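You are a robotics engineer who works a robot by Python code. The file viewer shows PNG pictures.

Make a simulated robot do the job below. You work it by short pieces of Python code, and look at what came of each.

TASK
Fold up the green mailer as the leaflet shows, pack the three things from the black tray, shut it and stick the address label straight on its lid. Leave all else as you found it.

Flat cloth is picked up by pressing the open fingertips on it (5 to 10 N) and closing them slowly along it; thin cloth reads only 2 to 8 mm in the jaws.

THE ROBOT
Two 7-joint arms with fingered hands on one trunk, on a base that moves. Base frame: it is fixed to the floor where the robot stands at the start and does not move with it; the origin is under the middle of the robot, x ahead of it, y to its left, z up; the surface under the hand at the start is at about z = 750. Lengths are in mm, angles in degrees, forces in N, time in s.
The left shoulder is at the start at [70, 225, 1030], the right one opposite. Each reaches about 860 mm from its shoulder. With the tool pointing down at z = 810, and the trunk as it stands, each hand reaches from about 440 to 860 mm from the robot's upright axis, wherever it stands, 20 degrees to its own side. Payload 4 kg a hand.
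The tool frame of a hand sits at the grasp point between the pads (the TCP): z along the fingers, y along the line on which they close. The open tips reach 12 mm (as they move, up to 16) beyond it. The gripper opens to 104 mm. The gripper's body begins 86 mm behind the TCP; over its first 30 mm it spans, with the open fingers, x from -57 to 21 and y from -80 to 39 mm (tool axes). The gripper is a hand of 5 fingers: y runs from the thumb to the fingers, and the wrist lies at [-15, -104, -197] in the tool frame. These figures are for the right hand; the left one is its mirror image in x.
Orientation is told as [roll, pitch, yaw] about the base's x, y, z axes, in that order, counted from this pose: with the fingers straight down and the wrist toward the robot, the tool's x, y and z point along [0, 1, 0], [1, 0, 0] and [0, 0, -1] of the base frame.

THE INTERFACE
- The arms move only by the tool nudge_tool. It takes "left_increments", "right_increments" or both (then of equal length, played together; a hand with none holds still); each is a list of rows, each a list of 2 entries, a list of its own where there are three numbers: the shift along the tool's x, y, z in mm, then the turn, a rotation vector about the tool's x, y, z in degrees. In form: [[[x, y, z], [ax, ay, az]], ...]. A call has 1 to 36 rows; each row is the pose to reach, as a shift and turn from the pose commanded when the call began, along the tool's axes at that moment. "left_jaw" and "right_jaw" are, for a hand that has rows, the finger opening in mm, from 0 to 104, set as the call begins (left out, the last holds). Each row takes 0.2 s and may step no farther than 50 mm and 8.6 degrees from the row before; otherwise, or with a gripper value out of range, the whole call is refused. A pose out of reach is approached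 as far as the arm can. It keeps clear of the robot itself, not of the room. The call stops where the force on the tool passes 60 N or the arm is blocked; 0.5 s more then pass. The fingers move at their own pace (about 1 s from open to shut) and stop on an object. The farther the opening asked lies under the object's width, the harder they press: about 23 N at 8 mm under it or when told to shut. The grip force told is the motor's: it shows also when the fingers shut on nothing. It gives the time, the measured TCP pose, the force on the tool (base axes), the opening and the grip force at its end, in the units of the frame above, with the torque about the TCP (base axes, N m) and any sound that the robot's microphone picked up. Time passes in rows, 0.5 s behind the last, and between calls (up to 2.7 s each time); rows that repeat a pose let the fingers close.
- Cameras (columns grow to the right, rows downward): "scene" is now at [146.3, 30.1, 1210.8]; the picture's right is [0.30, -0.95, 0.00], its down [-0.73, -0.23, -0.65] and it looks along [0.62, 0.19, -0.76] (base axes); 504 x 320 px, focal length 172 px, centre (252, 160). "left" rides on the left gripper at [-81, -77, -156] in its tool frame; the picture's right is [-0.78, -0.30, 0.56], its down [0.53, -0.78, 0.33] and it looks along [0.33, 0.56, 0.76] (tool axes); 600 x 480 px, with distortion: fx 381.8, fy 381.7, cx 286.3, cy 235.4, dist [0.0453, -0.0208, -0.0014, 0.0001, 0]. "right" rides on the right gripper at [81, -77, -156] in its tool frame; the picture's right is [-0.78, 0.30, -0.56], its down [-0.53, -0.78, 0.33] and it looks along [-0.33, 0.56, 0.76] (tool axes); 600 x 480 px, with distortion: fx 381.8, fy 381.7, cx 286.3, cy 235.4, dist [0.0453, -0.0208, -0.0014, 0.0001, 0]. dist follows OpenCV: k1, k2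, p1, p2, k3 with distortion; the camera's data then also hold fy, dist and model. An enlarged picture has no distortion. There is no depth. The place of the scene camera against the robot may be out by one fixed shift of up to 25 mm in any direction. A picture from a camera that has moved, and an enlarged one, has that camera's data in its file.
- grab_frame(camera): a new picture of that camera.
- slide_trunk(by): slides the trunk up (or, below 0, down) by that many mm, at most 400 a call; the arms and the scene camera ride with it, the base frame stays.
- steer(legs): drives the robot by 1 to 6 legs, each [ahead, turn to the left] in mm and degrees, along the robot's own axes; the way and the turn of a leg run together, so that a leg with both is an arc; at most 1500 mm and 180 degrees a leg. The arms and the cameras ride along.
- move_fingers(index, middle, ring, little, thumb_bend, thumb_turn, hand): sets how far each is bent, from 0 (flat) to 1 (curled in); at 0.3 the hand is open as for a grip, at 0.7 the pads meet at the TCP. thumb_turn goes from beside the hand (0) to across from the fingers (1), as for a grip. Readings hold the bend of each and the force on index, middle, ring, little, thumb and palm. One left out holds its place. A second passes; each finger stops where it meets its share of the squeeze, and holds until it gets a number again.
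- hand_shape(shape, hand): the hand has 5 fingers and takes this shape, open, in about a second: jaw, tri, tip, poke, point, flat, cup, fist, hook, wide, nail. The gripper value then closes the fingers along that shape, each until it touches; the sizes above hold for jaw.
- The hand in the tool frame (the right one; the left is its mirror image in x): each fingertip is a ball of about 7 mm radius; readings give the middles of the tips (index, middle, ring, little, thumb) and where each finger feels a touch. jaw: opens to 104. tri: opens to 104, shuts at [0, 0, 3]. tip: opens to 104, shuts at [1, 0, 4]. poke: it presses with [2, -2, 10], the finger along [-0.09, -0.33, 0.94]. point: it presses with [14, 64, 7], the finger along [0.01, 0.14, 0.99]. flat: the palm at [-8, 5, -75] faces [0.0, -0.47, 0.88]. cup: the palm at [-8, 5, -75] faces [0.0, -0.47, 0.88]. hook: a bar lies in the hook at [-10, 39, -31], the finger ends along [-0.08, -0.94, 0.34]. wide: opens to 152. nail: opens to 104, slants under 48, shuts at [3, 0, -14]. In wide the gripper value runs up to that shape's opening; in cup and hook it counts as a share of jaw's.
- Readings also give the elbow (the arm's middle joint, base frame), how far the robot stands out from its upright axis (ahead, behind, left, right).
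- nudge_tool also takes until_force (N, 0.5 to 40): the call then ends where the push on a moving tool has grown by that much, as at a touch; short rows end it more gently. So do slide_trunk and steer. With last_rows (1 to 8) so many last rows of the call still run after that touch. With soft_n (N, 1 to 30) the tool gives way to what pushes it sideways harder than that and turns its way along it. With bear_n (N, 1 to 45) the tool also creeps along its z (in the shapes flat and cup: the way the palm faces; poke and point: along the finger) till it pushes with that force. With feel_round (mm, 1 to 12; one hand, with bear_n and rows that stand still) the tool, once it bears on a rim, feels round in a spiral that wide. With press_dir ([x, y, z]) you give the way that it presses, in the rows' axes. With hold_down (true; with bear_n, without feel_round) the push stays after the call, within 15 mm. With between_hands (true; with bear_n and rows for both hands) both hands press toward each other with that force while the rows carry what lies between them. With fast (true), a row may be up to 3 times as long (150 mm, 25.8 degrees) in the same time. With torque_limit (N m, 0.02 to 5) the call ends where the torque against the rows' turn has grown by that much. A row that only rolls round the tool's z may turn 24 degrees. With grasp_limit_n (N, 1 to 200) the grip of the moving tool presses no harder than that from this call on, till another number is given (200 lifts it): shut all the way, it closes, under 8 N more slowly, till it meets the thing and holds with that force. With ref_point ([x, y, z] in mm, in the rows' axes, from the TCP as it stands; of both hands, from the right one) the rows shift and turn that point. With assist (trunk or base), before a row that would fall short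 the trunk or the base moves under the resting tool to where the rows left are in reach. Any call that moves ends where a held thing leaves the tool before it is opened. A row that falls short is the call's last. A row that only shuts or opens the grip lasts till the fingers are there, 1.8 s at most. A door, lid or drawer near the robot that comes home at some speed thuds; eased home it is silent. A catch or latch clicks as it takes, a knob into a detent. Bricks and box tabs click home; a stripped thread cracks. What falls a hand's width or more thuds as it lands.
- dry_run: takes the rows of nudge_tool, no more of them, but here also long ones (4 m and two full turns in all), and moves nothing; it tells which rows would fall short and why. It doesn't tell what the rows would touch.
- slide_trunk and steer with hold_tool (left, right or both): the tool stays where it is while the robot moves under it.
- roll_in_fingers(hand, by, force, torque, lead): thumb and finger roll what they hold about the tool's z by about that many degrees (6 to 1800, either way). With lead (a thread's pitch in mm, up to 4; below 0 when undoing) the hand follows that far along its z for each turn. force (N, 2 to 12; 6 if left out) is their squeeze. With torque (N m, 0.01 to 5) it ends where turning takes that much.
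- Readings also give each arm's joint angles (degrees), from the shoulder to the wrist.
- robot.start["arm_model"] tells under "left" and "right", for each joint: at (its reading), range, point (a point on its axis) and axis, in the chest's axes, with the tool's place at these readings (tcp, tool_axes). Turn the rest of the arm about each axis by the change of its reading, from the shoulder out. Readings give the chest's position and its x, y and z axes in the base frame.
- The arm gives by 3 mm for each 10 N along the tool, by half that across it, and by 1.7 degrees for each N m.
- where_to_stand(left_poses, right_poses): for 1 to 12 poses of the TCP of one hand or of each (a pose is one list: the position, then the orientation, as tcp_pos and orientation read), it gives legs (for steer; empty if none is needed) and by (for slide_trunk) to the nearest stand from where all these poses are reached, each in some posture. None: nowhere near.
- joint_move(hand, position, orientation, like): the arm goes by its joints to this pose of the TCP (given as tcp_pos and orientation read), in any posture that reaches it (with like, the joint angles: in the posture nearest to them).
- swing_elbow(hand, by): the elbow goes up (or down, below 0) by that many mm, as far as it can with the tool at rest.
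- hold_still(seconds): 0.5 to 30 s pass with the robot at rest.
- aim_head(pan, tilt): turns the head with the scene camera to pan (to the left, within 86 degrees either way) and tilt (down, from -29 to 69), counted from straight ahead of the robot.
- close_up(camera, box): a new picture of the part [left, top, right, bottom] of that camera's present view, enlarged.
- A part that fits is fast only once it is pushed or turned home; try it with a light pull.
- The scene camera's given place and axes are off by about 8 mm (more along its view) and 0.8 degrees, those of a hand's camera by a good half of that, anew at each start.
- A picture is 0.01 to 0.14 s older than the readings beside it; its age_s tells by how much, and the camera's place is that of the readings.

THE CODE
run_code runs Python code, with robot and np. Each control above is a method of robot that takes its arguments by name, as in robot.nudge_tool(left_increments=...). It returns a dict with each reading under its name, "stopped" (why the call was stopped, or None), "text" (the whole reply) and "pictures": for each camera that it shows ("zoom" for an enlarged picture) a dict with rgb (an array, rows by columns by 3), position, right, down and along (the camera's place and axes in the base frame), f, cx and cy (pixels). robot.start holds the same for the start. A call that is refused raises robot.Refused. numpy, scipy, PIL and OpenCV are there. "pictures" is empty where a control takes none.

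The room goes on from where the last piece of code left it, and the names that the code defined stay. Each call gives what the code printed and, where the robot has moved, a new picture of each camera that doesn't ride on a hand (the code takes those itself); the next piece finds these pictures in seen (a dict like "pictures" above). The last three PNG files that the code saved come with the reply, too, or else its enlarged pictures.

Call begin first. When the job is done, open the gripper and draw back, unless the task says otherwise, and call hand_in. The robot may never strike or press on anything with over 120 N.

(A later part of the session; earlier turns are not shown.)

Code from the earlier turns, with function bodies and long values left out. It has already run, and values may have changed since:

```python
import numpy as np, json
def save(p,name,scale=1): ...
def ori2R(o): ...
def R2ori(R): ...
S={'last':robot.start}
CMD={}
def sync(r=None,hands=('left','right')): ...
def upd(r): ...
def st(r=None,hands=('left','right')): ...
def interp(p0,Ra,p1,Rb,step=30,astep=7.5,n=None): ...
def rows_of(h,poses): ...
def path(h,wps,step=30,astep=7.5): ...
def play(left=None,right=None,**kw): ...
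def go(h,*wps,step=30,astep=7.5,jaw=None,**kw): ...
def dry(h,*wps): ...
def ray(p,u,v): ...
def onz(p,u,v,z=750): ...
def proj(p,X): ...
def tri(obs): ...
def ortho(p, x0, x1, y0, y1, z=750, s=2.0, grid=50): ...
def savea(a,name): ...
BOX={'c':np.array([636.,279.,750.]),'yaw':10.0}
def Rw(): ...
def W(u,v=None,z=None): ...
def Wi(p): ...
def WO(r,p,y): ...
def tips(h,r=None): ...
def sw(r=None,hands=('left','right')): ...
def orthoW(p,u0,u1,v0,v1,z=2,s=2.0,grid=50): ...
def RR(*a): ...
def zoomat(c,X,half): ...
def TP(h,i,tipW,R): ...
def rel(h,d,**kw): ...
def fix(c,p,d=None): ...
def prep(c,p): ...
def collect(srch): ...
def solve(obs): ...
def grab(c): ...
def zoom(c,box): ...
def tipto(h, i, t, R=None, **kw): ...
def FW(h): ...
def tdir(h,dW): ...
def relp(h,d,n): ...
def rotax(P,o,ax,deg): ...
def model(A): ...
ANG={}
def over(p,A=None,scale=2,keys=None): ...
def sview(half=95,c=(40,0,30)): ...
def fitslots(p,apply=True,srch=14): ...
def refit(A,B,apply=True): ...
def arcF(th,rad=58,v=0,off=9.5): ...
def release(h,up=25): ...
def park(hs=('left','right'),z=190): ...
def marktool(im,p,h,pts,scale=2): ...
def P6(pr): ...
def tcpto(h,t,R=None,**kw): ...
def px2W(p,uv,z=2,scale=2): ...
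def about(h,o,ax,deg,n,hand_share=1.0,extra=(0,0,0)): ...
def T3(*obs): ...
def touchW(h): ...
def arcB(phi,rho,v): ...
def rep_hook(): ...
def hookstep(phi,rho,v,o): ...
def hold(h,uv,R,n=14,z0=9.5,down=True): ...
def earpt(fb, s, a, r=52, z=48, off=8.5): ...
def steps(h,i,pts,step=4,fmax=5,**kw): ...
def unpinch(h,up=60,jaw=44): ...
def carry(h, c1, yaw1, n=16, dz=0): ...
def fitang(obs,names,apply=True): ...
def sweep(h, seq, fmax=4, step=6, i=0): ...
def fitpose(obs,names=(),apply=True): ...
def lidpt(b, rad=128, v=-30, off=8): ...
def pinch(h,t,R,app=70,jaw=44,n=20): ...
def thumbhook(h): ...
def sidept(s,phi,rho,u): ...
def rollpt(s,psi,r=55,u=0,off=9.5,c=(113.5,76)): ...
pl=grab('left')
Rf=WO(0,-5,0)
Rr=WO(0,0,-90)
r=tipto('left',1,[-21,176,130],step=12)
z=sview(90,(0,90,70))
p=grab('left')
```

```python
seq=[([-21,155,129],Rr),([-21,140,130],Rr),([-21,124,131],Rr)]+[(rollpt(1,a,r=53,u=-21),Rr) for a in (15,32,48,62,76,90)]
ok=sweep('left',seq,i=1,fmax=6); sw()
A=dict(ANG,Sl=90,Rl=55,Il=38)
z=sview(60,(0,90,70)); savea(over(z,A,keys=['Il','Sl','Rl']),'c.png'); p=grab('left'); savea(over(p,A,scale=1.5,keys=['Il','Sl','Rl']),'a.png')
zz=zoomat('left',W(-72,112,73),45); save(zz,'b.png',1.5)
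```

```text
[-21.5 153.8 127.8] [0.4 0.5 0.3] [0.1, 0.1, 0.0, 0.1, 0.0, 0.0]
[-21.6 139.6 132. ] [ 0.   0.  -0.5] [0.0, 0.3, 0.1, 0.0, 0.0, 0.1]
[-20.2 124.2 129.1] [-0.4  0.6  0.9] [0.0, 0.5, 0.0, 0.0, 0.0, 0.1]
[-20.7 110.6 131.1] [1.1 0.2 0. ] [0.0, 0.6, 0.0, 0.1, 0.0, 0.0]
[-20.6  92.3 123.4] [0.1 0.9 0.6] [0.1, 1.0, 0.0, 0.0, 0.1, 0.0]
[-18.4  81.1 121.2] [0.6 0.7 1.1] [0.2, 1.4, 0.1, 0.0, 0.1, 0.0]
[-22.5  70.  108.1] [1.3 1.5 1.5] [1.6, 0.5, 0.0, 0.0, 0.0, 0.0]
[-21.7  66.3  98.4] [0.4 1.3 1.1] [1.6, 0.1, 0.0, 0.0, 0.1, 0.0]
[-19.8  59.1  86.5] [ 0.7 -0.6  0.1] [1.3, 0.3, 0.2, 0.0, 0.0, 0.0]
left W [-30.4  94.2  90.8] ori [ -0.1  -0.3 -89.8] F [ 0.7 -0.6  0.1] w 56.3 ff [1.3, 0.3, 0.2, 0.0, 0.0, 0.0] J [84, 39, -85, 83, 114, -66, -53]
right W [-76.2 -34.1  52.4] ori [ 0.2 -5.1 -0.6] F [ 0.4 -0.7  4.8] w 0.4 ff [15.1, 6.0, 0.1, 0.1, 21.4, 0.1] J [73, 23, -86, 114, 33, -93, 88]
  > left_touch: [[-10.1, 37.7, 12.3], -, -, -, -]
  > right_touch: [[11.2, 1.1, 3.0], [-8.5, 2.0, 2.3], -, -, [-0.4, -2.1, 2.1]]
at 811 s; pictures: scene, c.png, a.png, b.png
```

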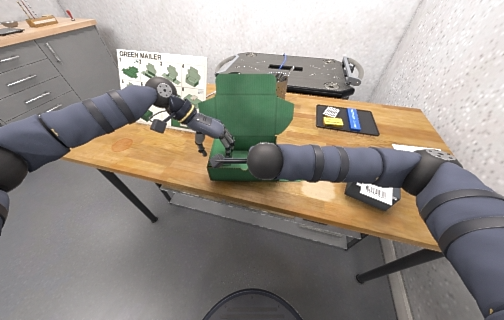

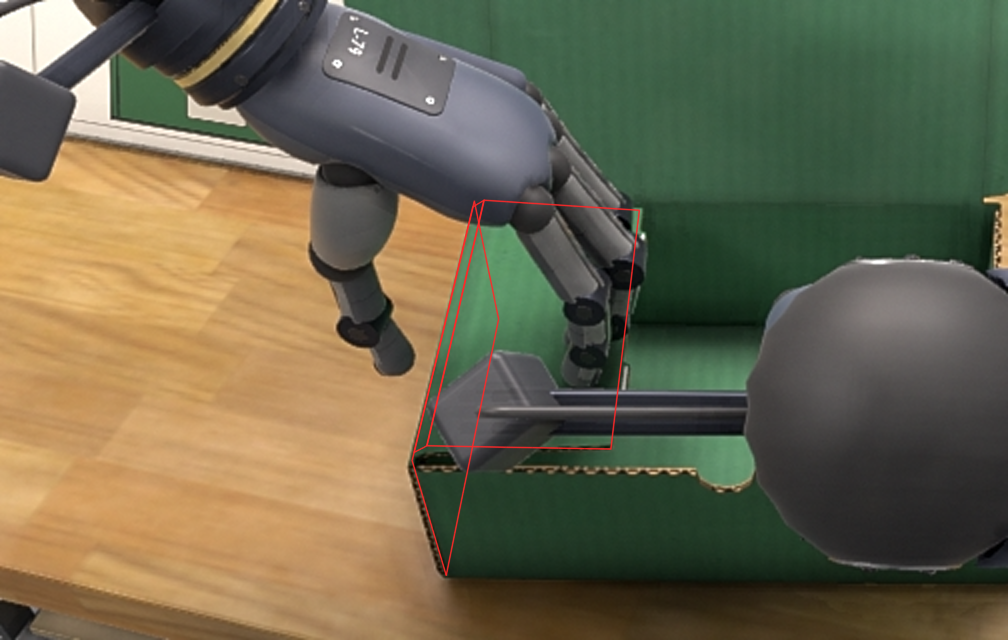

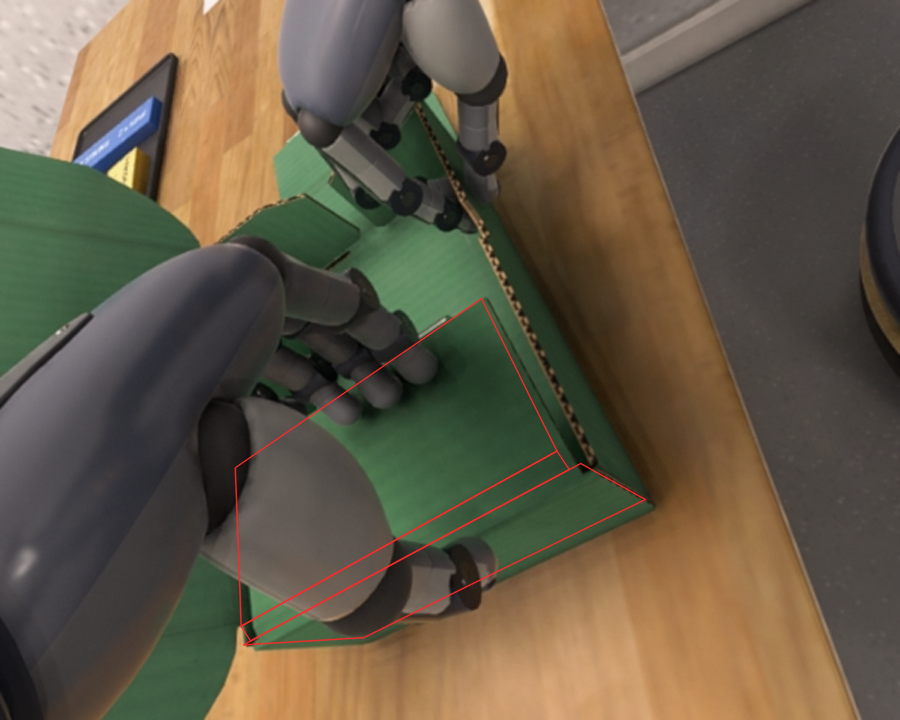

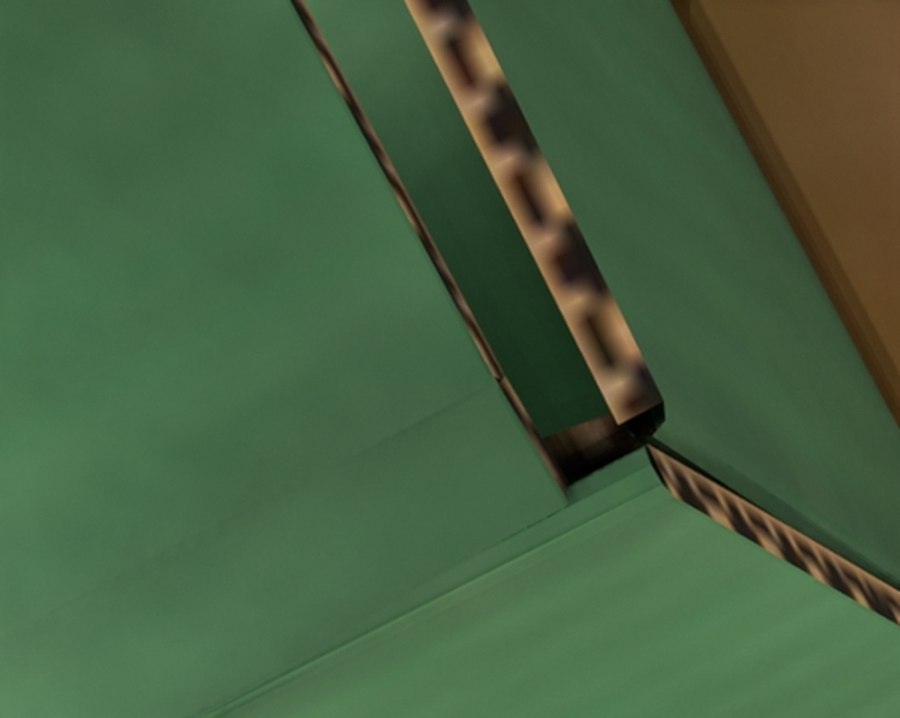

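```python
def rollclose(h,s,psis,R,u,r=48,thumb=127,fmax=8,limit=14):
    for a in psis:
        b=rollpt(s,a,r=r,u=u,c=(112,75)); bv=abs(b[1]); w=max(thumb-bv-14,0)
        tcp=np.array([u,s*(thumb+bv)/2,b[2]+4])
        off=np.clip(CMD[h][0]-np.array(S['last'][h+'_tcp_pos']),-3,3)*0.5
        P=interp(*CMD[h],W(tcp)+off,R,n=4)
        rr=play(**{h:P,h+'_jaw':float(w)},grasp_limit_n=limit)
        print(a,'w %.0f/%.0f'%(w,rr[h+'_gripper_width']),tips(h)[1],tips(h)[4],FW(h),rr[h+'_finger forces'],[l for l in rr['text'].split('\n') if 'ound' in l or 'lick' in l])
        if rr['stopped'] or max(rr[h+'_finger forces'])>fmax: print('BREAK'); return False
    return True
ok=sweep('left',[(rollpt(1,103,r=52,u=-21),Rr)],i=1,fmax=6)
ok=rollclose('left',1,[116,128,140,151],Rr,-32)
A=dict(ANG,Sl=90,Rl=88,Il=65)
z=sview(60,(0,90,50)); savea(over(z,A,keys=['Il','Sl','Rl']),'c.png'); p=grab('left'); savea(over(p,A,scale=1.5,keys=['Il','Sl','Rl']),'a.png')
zz=zoomat('left',W(-72,112,73),60); save(zz,'b.png',1.5); sw()
```

```text
[-19.9  59.8  74.4] [ 0.1 -0.8  1.9] [0.0, 1.8, 0.0, 0.1, 0.0, 0.0]
116 w 48/43 [-21.5  67.2  63.7] [-31.8 126.1  64.2] [-0.5  3.6  3.8] [0.8, 1.4, 0.0, 0.1, 2.6, 0.0] []
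128 w 45/45 [-19.8  68.   52.5] [-32.4 129.1  53.4] [-1.4 -0.1  2.1] [0.1, 1.6, 0.0, 0.0, 0.5, 0.0] []
140 w 39/37 [-20.8  74.8  45.6] [-31.9 126.4  46.3] [-0.   2.1  3.3] [1.3, 1.3, 0.2, 0.0, 4.7, 0.1] []
151 w 33/34 [-17.9  79.6  38.9] [-29.  126.3  38.1] [-0.9  0.7  3.5] [0.7, 0.1, 1.5, 0.0, 1.6, 0.0] []
left W [-29.3 103.6  41.7] ori [ -0.1  -0.1 -89.9] F [-0.9  0.7  3.5] w 34.1 ff [0.7, 0.1, 1.5, 0.0, 1.6, 0.0] J [80, 40, -87, 82, 114, -62, -57]
right W [-76.1 -34.7  52.5] ori [ 0.2 -5.1 -0.6] F [ 0.7 -0.6  4. ] w 0.2 ff [14.6, 6.7, 0.0, 0.0, 20.6, 0.1] J [74, 23, -86, 114, 33, -93, 88]
  > left_touch: [[-5.4, 17.2, 6.2], -, [27.3, 15.7, 2.9], -, [0.6, -17.2, 2.5]]
  > right_touch: [[11.1, 0.6, 3.1], [-7.5, 0.5, 3.1], -, -, [1.1, -2.3, 2.7]]
at 817 s; pictures: scene, c.png, a.png, b.png
```

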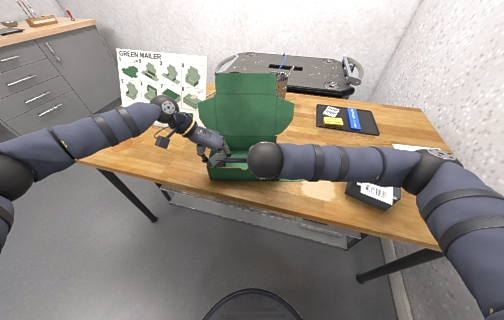

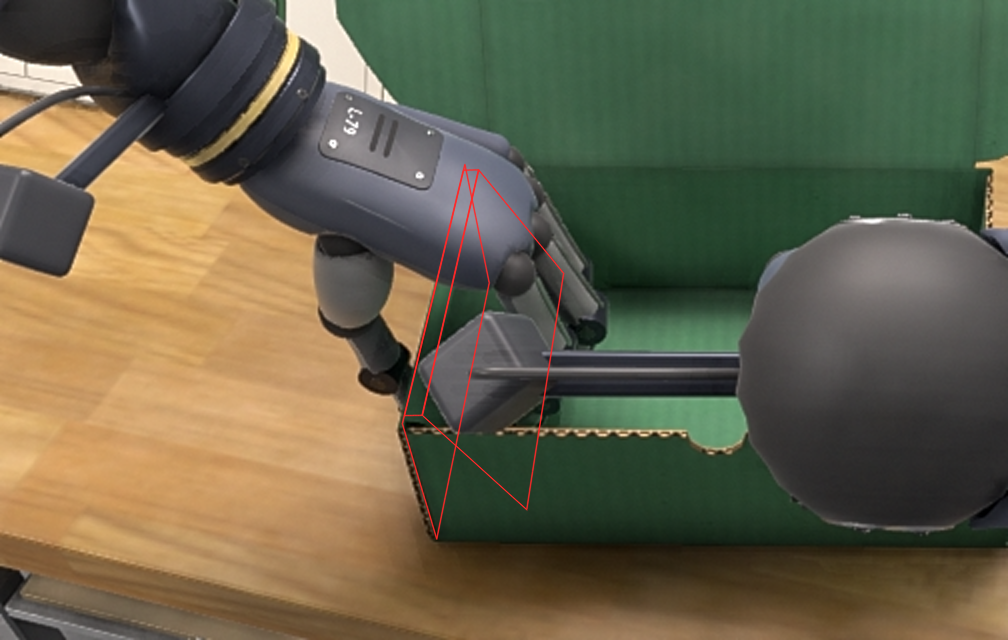

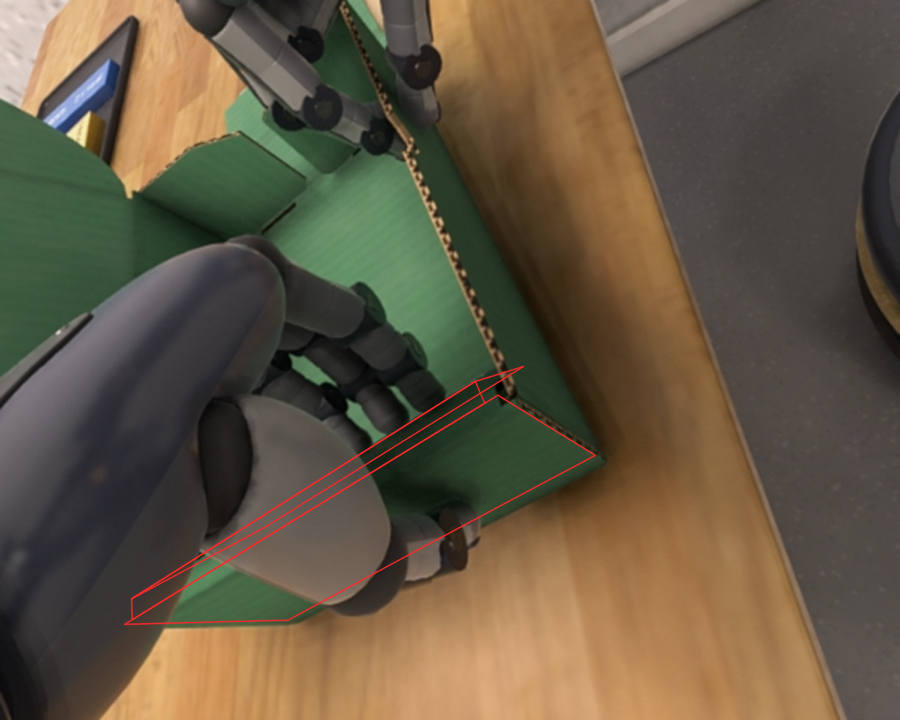

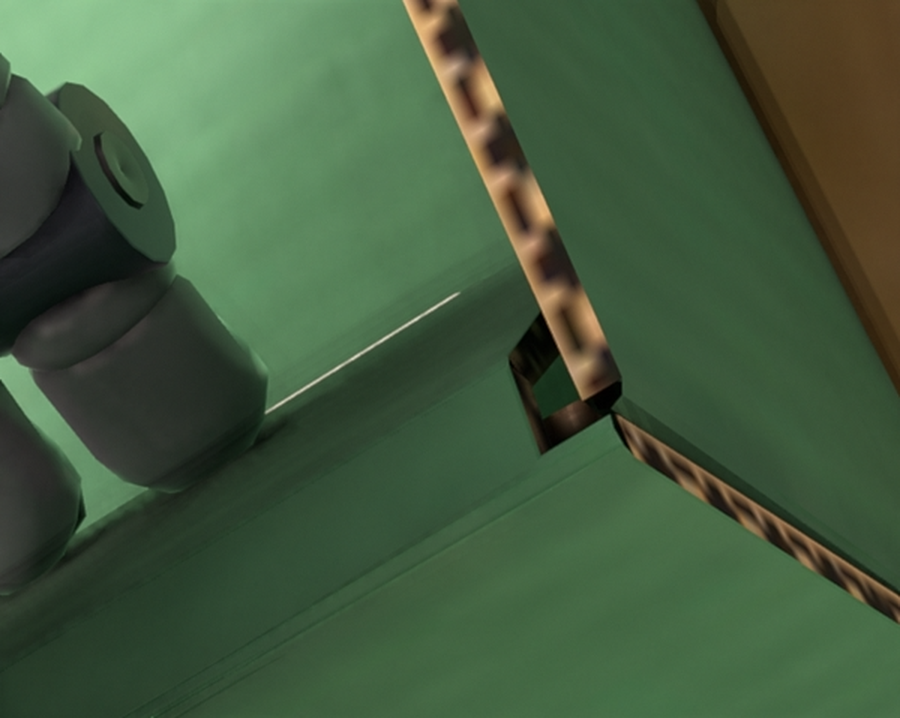

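```python
def sounds(r):
    known=('left_','right_','time_s','trunk','robot x','stands','chest','head','stopped')
    return [l for l in r['text'].split('\n') if not l.startswith(known)]
ok=rollclose('left',1,[160,168,175],Rr,-32,fmax=16,limit=18); print(sounds(S['last']))
r=play(left=interp(*CMD['left'],W(-32,114,33),Rr,n=5),left_jaw=0,grasp_limit_n=20); print(sounds(r)); sw(); print(tips('left'))
z=sview(60,(0,90,50)); savea(over(z,keys=['x']),'c.png'); p=grab('left'); savea(over(p,scale=1.5,keys=['x']),'a.png')
```

```text
160 w 26/28 [-21.3  86.7  36.8] [-31.  126.3  37.8] [0.1 1.  3.1] [0.6, 0.0, 1.2, 0.0, 2.5, 0.0] []
168 w 20/22 [-20.3  91.5  34.3] [-31.6 126.9  35.1] [-0.8  1.   7.9] [4.2, 2.2, 2.2, 0.1, 7.9, 0.1] []
175 w 15/22 [-21.4  93.6  33.5] [-31.5 124.4  34.5] [-0.5 -0.9 11. ] [9.2, 5.9, 3.5, 0.0, 15.7, 0.0] []
["left joints allow a turn about the tool's z of: [120.0, -210.0]", 'stops so far: 1']
["left joints allow a turn about the tool's z of: [120.0, -210.0]", 'stops so far: 1']
left W [-32.4 112.3  37. ] ori [ -0.2  -0.4 -90.2] F [ 0.4 -2.6  8.5] w 21.7 ff [10.6, 5.6, 4.0, 0.0, 16.3, 0.0] J [79, 41, -86, 82, 114, -63, -59]
right W [-75.8 -34.9  52. ] ori [ 0.2 -5.1 -0.5] F [ 0.3 -0.7  3. ] w 0.2 ff [14.4, 6.5, 0.1, 0.0, 20.5, 0.0] J [74, 23, -86, 114, 33, -93, 88]
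  > left_touch: [[-6.1, 12.7, 5.0], [11.6, 12.8, 5.3], [26.8, 11.2, 2.2], -, [0.1, -9.8, 1.9]]
  > right_touch: [[11.0, 1.3, 3.0], [-7.6, 1.0, 3.0], -, -, [1.7, -1.3, 1.2]]
[[-38.4  95.8  34.2]
 [-21.6  95.4  33.7]
 [ -5.3  95.3  37.7]
 [ 10.2  95.5  48.4]
 [-31.7 126.3  34.7]]
at 822 s; pictures: scene, c.png, a.png
```

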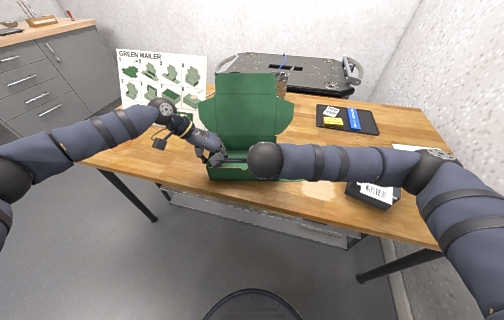

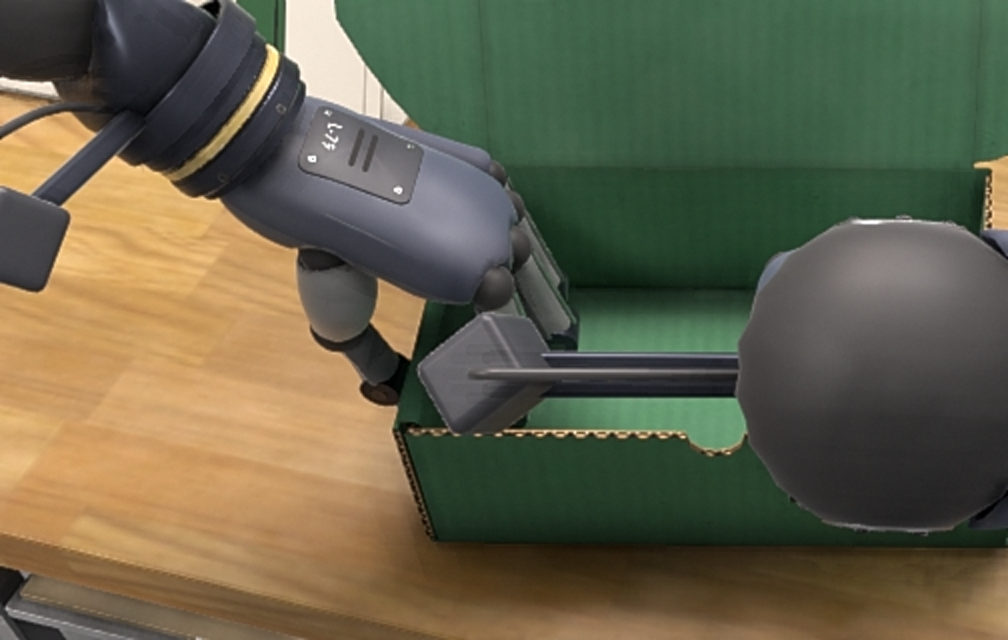

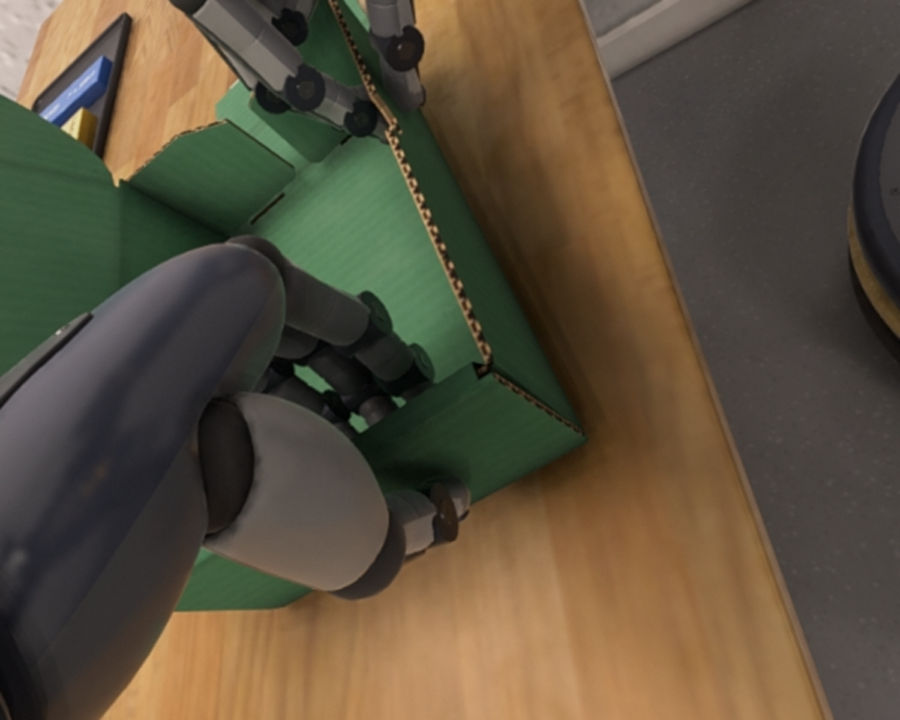

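```python
for i in range(3):
    r=play(left=relp('left',[0,-0.5,1.6],3)+[relp('left',[0,-0.5,1.6],1)[0]]*2,left_jaw=0,grasp_limit_n=30); print(r['left_gripper_width'],r['left_grasp_force'],FW('left'),r['left_finger forces'],tips('left')[[1,4]].ravel(),sounds(r)[2:])
    if r['left_gripper_width']<13: break
z=sview(60,(0,90,50)); savea(over(z,keys=['x']),'c.png'); p=grab('right'); savea(over(p,scale=1.5,keys=['x']),'a.png')
```

```text
20.4 23.6 [ 1.3 -0.   4.4] [10.7, 5.3, 3.5, 0.0, 18.5, 0.0] [-22.1  96.   33.7 -32.2 126.8  34.8] []
20.4 23.5 [-0.5 -1.7  3.2] [10.3, 5.7, 3.2, 0.0, 18.0, 0.0] [-20.4  95.6  33.8 -31.4 126.4  33.6] []
20.8 23.0 [-0.9  0.4 -0.2] [9.4, 4.6, 2.5, 0.0, 16.6, 0.0] [-20.6  97.8  33.5 -32.3 127.2  33.6] []
at 826 s; pictures: scene, c.png, a.png
```

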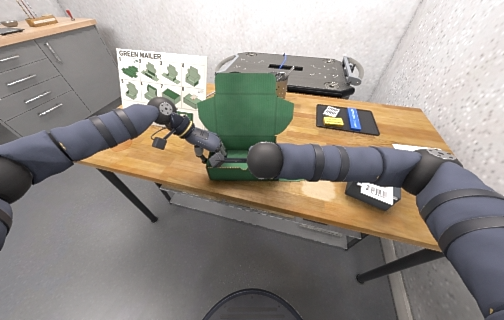

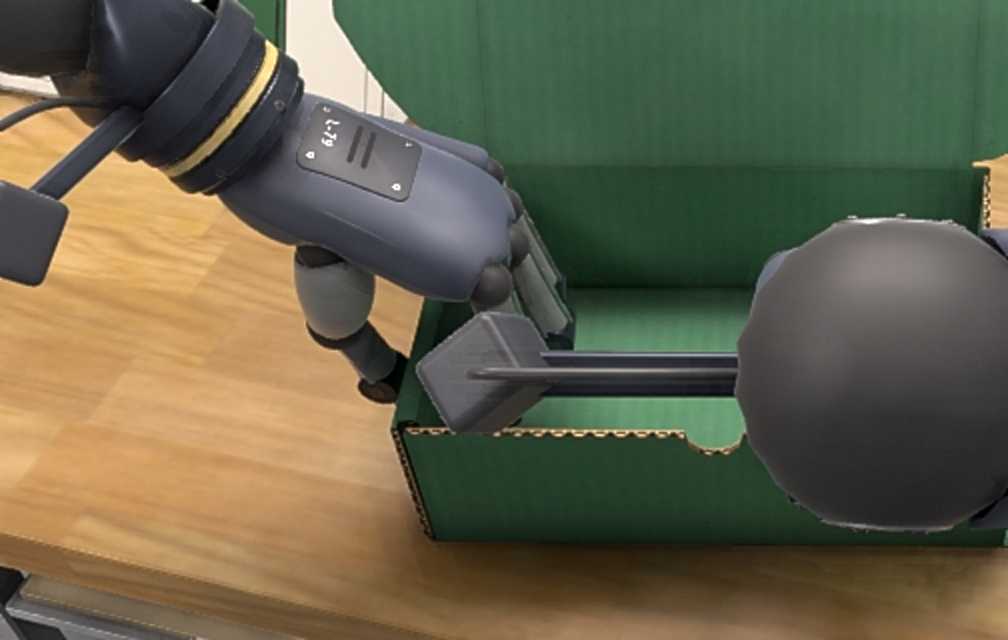

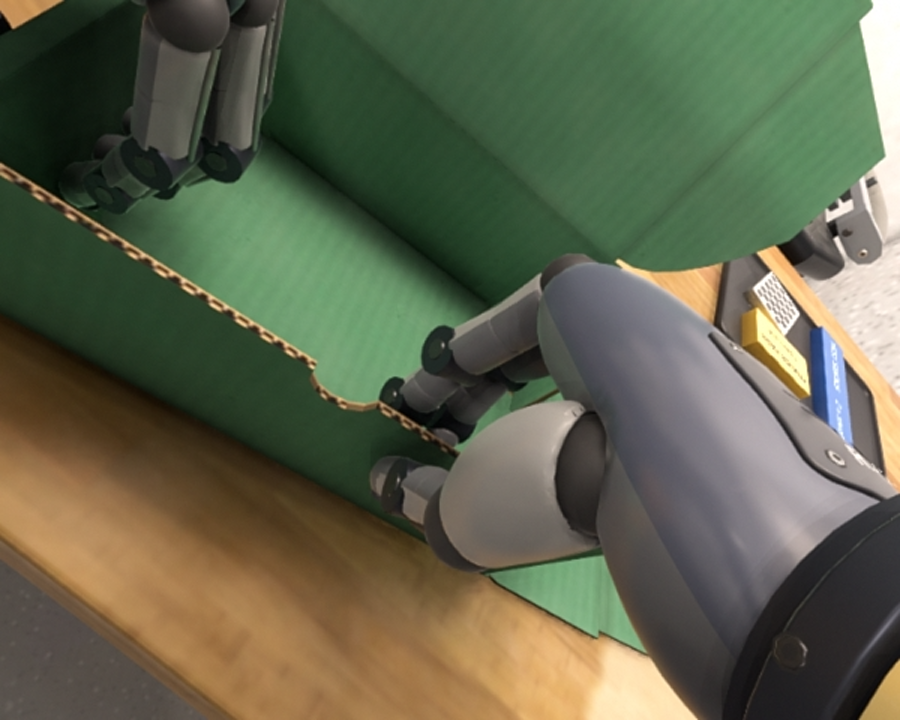

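```python
unpinch('right',up=70)
r=go('right',(W(-40,-90,150),WO(0,0,40)),(W(35,-50,120),WO(0,-5,100))); sw(hands=('right',))
r=upd(robot.hold_still(seconds=0.5))
p=grab('right'); savea(over(p,scale=1.5,keys=['base']),'a.png')
zz=zoomat('right',W(0,105,15),120); savea(over(zz,scale=1.6,keys=['base']),'b.png')
```

```text
right W [ 34.4 -50.3 117.4] ori [  0.3  -5.  100. ] F [ 0.6 -0.5  0.2] w 44.3 ff [0.1, 0.1, 0.0, 0.0, 0.0, 0.1] J [78, 16, -64, 53, 105, -83, -66]
  > left_touch: [[-6.9, 9.2, 4.1], [10.2, 8.8, 3.0], [27.0, 10.0, 0.5], -, [-0.6, -7.1, 1.9]]
at 834 s; pictures: scene, a.png, b.png
```

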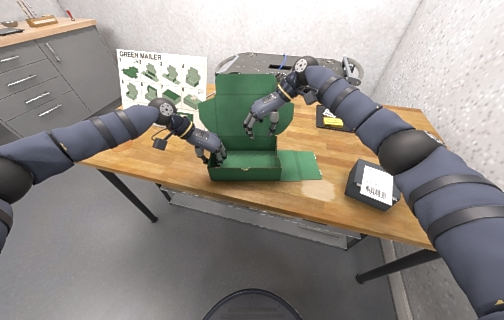

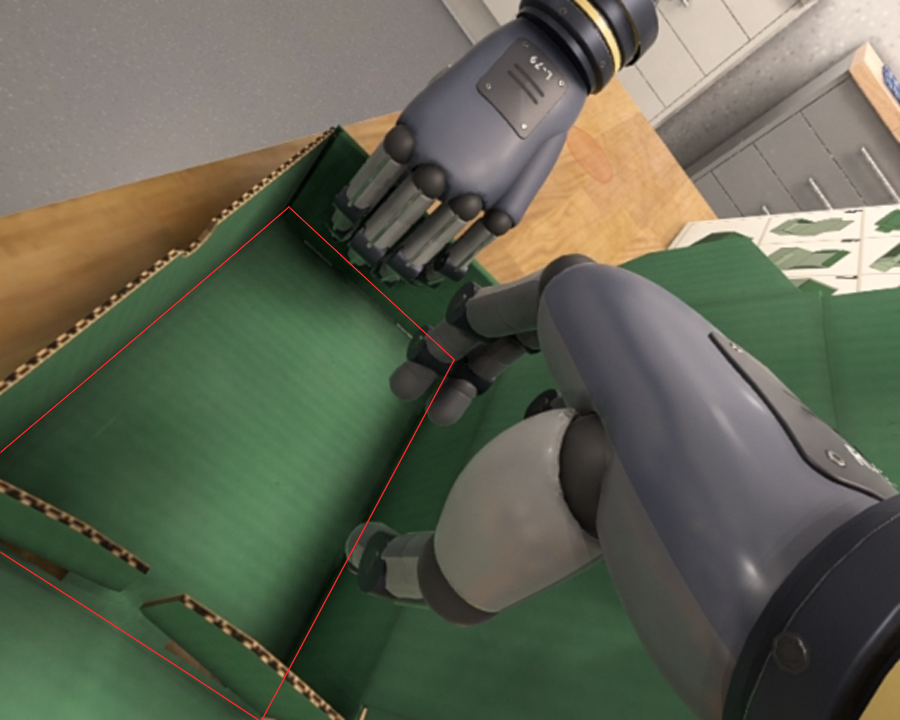

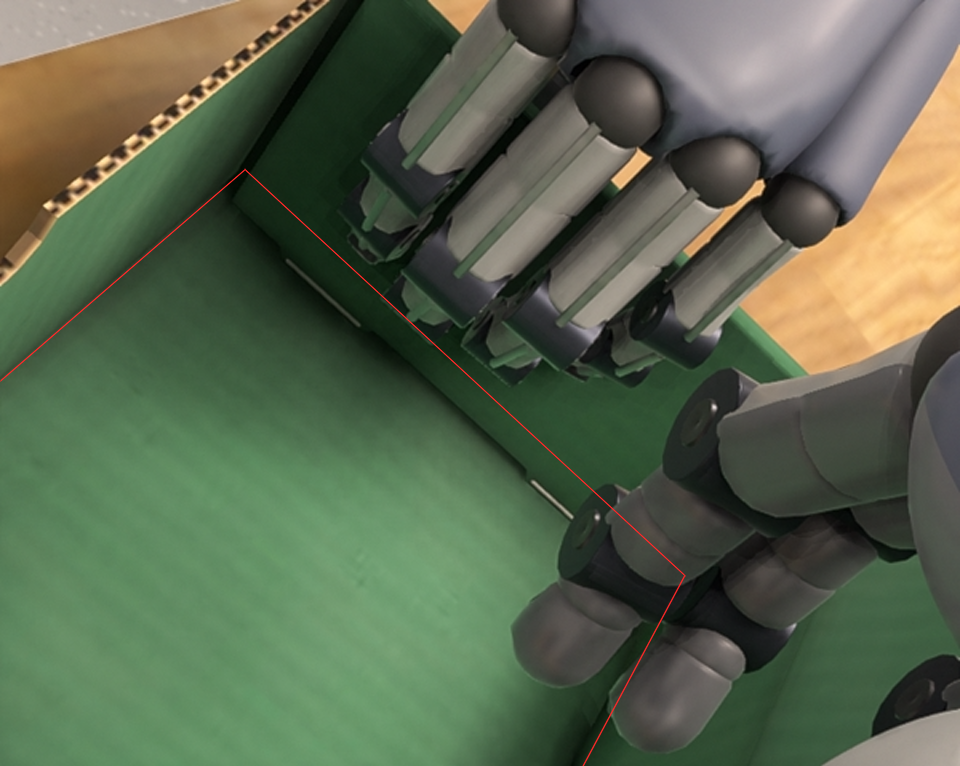

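```python
print(px2W(zz,(325,293),3,1.6),px2W(zz,(550,498),3,1.6)); print(S['last']['left_gripper_width'],tips('left')[[0,1,4]])
for i in range(2):
    r=upd(robot.hold_still(seconds=3)); print(r['left_gripper_width'],r['left_grasp_force'],FW('left'),r['left_finger forces'],sounds(r)[2:])
zz=zoomat('right',W(-35,108,8),55); savea(over(zz,scale=1.6,keys=['base']),'b.png')
```

```text
[-40.6 103.4   3. ] [ 32.5 103.5   3. ]
14.1 [[-38.  101.2  35.7]
 [-20.7 100.4  36.1]
 [-31.5 124.1  36. ]]
10.7 23.8 [-0.5 -0.3  0.6] [10.3, 6.5, 0.8, 1.1, 18.6, 0.0] []
10.6 22.9 [-0.3 -0.5 -0.3] [10.0, 6.4, 1.0, 1.0, 18.5, 0.0] []
at 840 s; pictures: scene, b.png
```

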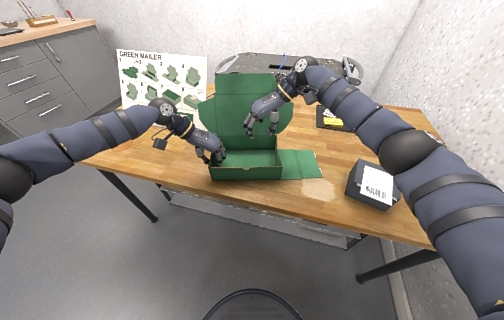

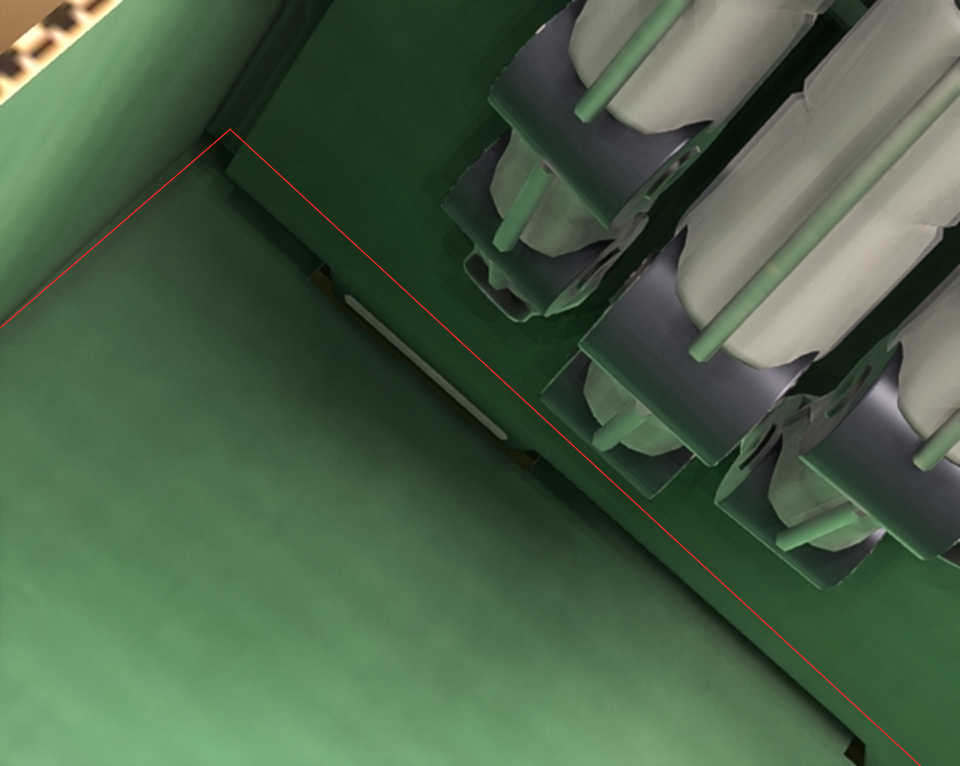

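```python
print(r['text'][-420:]); print([k for k in r if not k.startswith(('left','right'))])
zz=zoomat('right',W(-40,110,3),30); save(zz,'a.png',1.4)
for i in range(3):
    r=play(left=relp('left',[0,0,-2],3)+[relp('left',[0,0,-2],1)[0]]*2); print(r['left_gripper_width'],FW('left'),r['left_finger forces'],tips('left')[[1,4]].ravel(),sounds(r)[2:])
zz=zoomat('right',W(-40,110,3),30); save(zz,'b.png',1.4)
z=zoomat('scene',W(-70,113,70),20); save(z,'c.png',1.6)
```

```text
[0.3, -29.9, 3.3]]
right_joint angles: [78.4, 15.7, -63.9, 52.7, 105.2, -83.3, -65.5]
right_elbow: [456.7, 16.4, 1005.8]
trunk travel left (down, up): [-555.0, 385.0]
robot x, y, heading: [43.6, 279.0, 4.9]
stands out: [711.0, 270.0, 494.0, 376.0]
chest position: [42.2, 276.8, 1063.0]
chest axes: [[0.9958, 0.0915, -0.0002], [-0.0915, 0.9958, -0.0001], [0.0002, 0.0001, 1.0]]
head pan, tilt: [0.0, 46.9]
stops so far: 1
['stopped', 'text', 'time_s', 'trunk travel left (down, up)', 'robot x, y, heading', 'stands out', 'chest position', 'chest axes', 'head pan, tilt', 'stops so far', 'pictures']
10.6 [-0.2  0.4  2.6] [10.3, 6.6, 1.0, 0.8, 18.9, 0.0] [-21.5 101.1  33.4 -31.9 121.6  34.4] []
10.6 [-0.3  0.9  4.4] [10.3, 6.7, 1.0, 0.8, 19.4, 0.1] [-21.6 101.   33.3 -32.  121.5  34.2] []
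10.7 [-0.6  2.1  7.7] [10.5, 6.8, 1.1, 0.9, 20.5, 0.0] [-21.6 100.9  33.  -32.  121.4  33.9] []
at 844 s; pictures: scene, a.png, b.png, c.png
```

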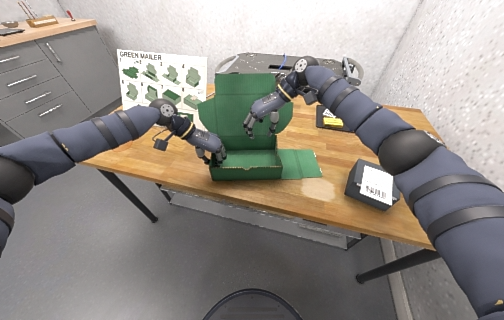

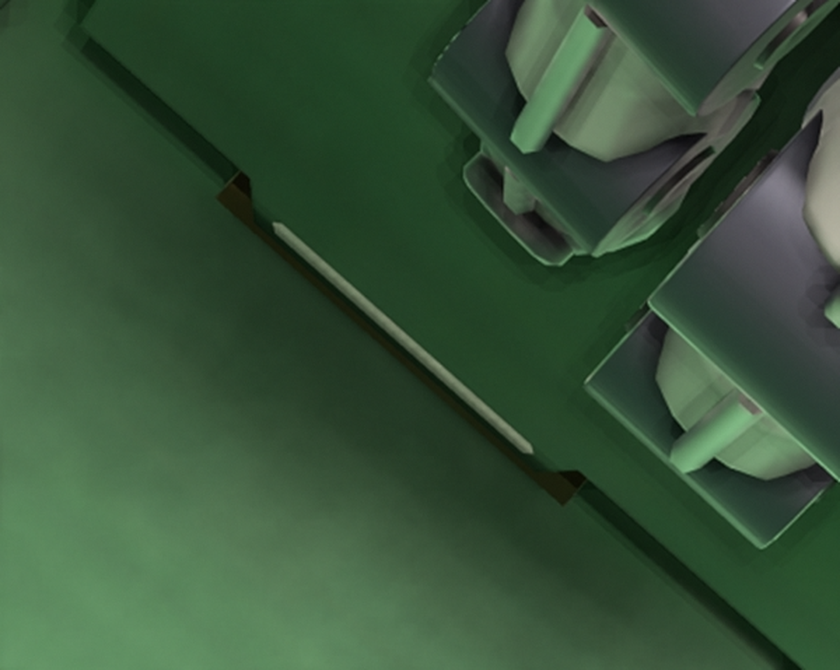

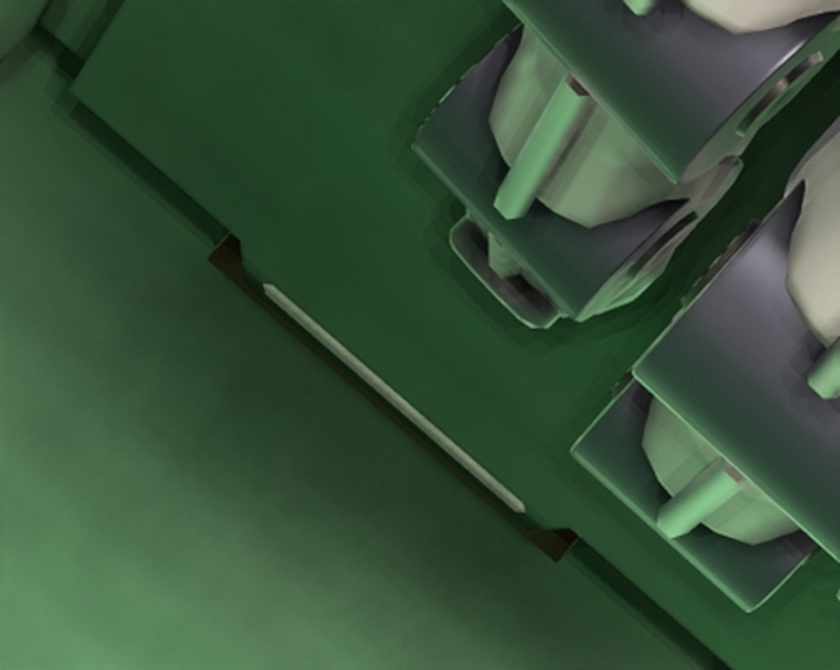

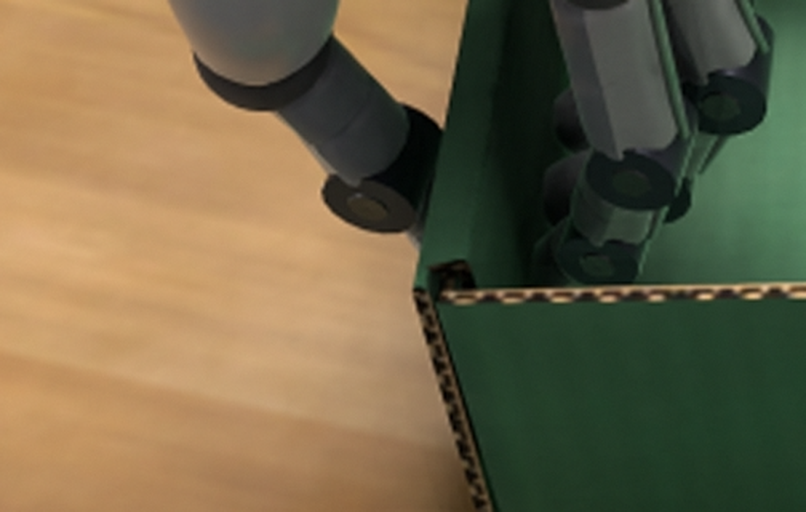

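```python
r=rel('left',[0,0,4],step=2)
for w in (12,16,22,30):
    r=play(left=[CMD['left']]*3,left_jaw=w); print(w,r['left_gripper_width'],FW('left'),r['left_finger forces'],sounds(r)[2:])
sync(hands=('left',)); r=upd(robot.hold_still(seconds=1.5))
zz=zoomat('right',W(-40,110,3),30); save(zz,'a.png',1.4)
p=grab('right'); save(p,'b.png',1.5)
z=zoomat('scene',W(-70,113,70),20); save(z,'c.png',1.6)
```

```text
12 13.9 [-0.5  0.2  0.6] [1.9, 0.1, 1.3, 0.0, 3.5, 0.0] ['stops so far: 1']
16 17.2 [-0.1  0.1  0.2] [0.0, 0.0, 0.0, 0.1, 0.3, 0.0] []
22 20.6 [-0.3 -0.6 -0.1] [0.1, 0.1, 0.1, 0.0, 0.1, 0.0] []
30 27.7 [-0.6 -0.1  0.5] [0.0, 0.0, 0.1, 0.0, 0.1, 0.0] []
at 850 s; pictures: scene, a.png, b.png, c.png
```

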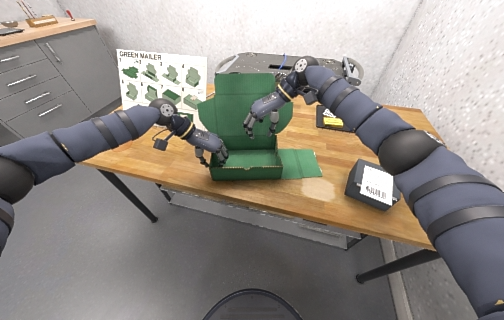

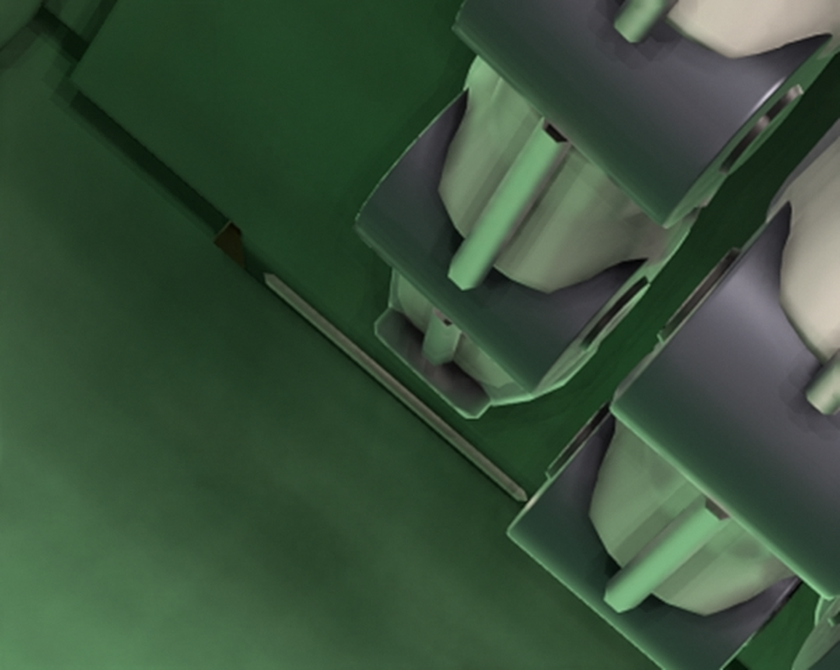

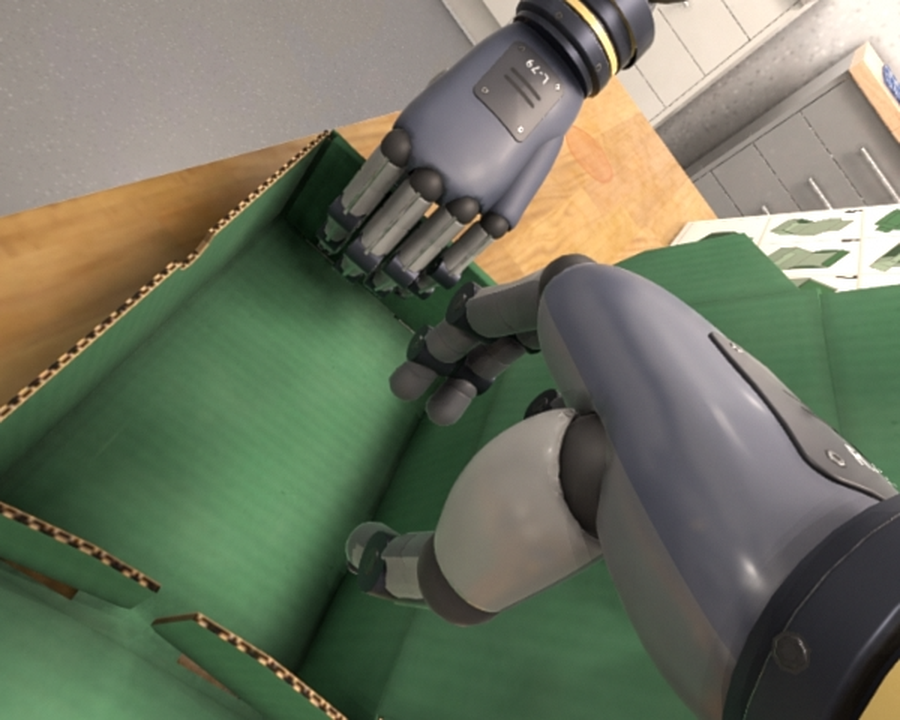

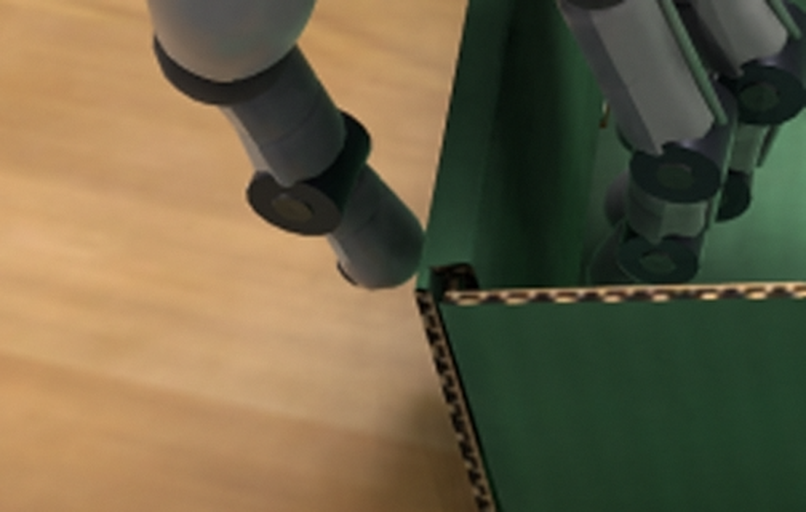

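```python
HEARD=[]
def upd(r):
    if 'left_tcp_pos' in r: S['last']=r
    for l in r['text'].split('\n'):
        if not l.startswith(('left_','right_','time_s','trunk','robot x','stands','chest','head','stop','left joints','right joints')) and l.strip():
            HEARD.append((r.get('time_s'),l)); print('  >>',l)
    return r
ANG.update(Sl=90,Rl=90,Il=90,eFl=90,eBl=90)
r=go('right',(W(-20,-150,160),WO(0,-10,70)),(W(-20,-250,150),WO(0,-15,65)))
r=play(left=[CMD['left']]*2,left_jaw=40); r=rel('left',[0,0,85],step=12)
r=go('left',(W(-70,120,170),WO(0,-5,-30))); r=upd(robot.hand_shape(shape='tri',hand='left'))
thumbhook('right')
z=sview(100,(20,-30,70)); savea(over(z),'a.png'); p=grab('right'); savea(over(p,scale=1.5),'b.png')
```

```text
[[5.6, -11.7, -49.0], [-8.9, -4.4, -47.1], [-24.5, -7.1, -56.1], [-36.3, -7.5, -61.5], [0.1, -32.7, -13.8]]
at 868 s; pictures: scene, a.png, b.png
```

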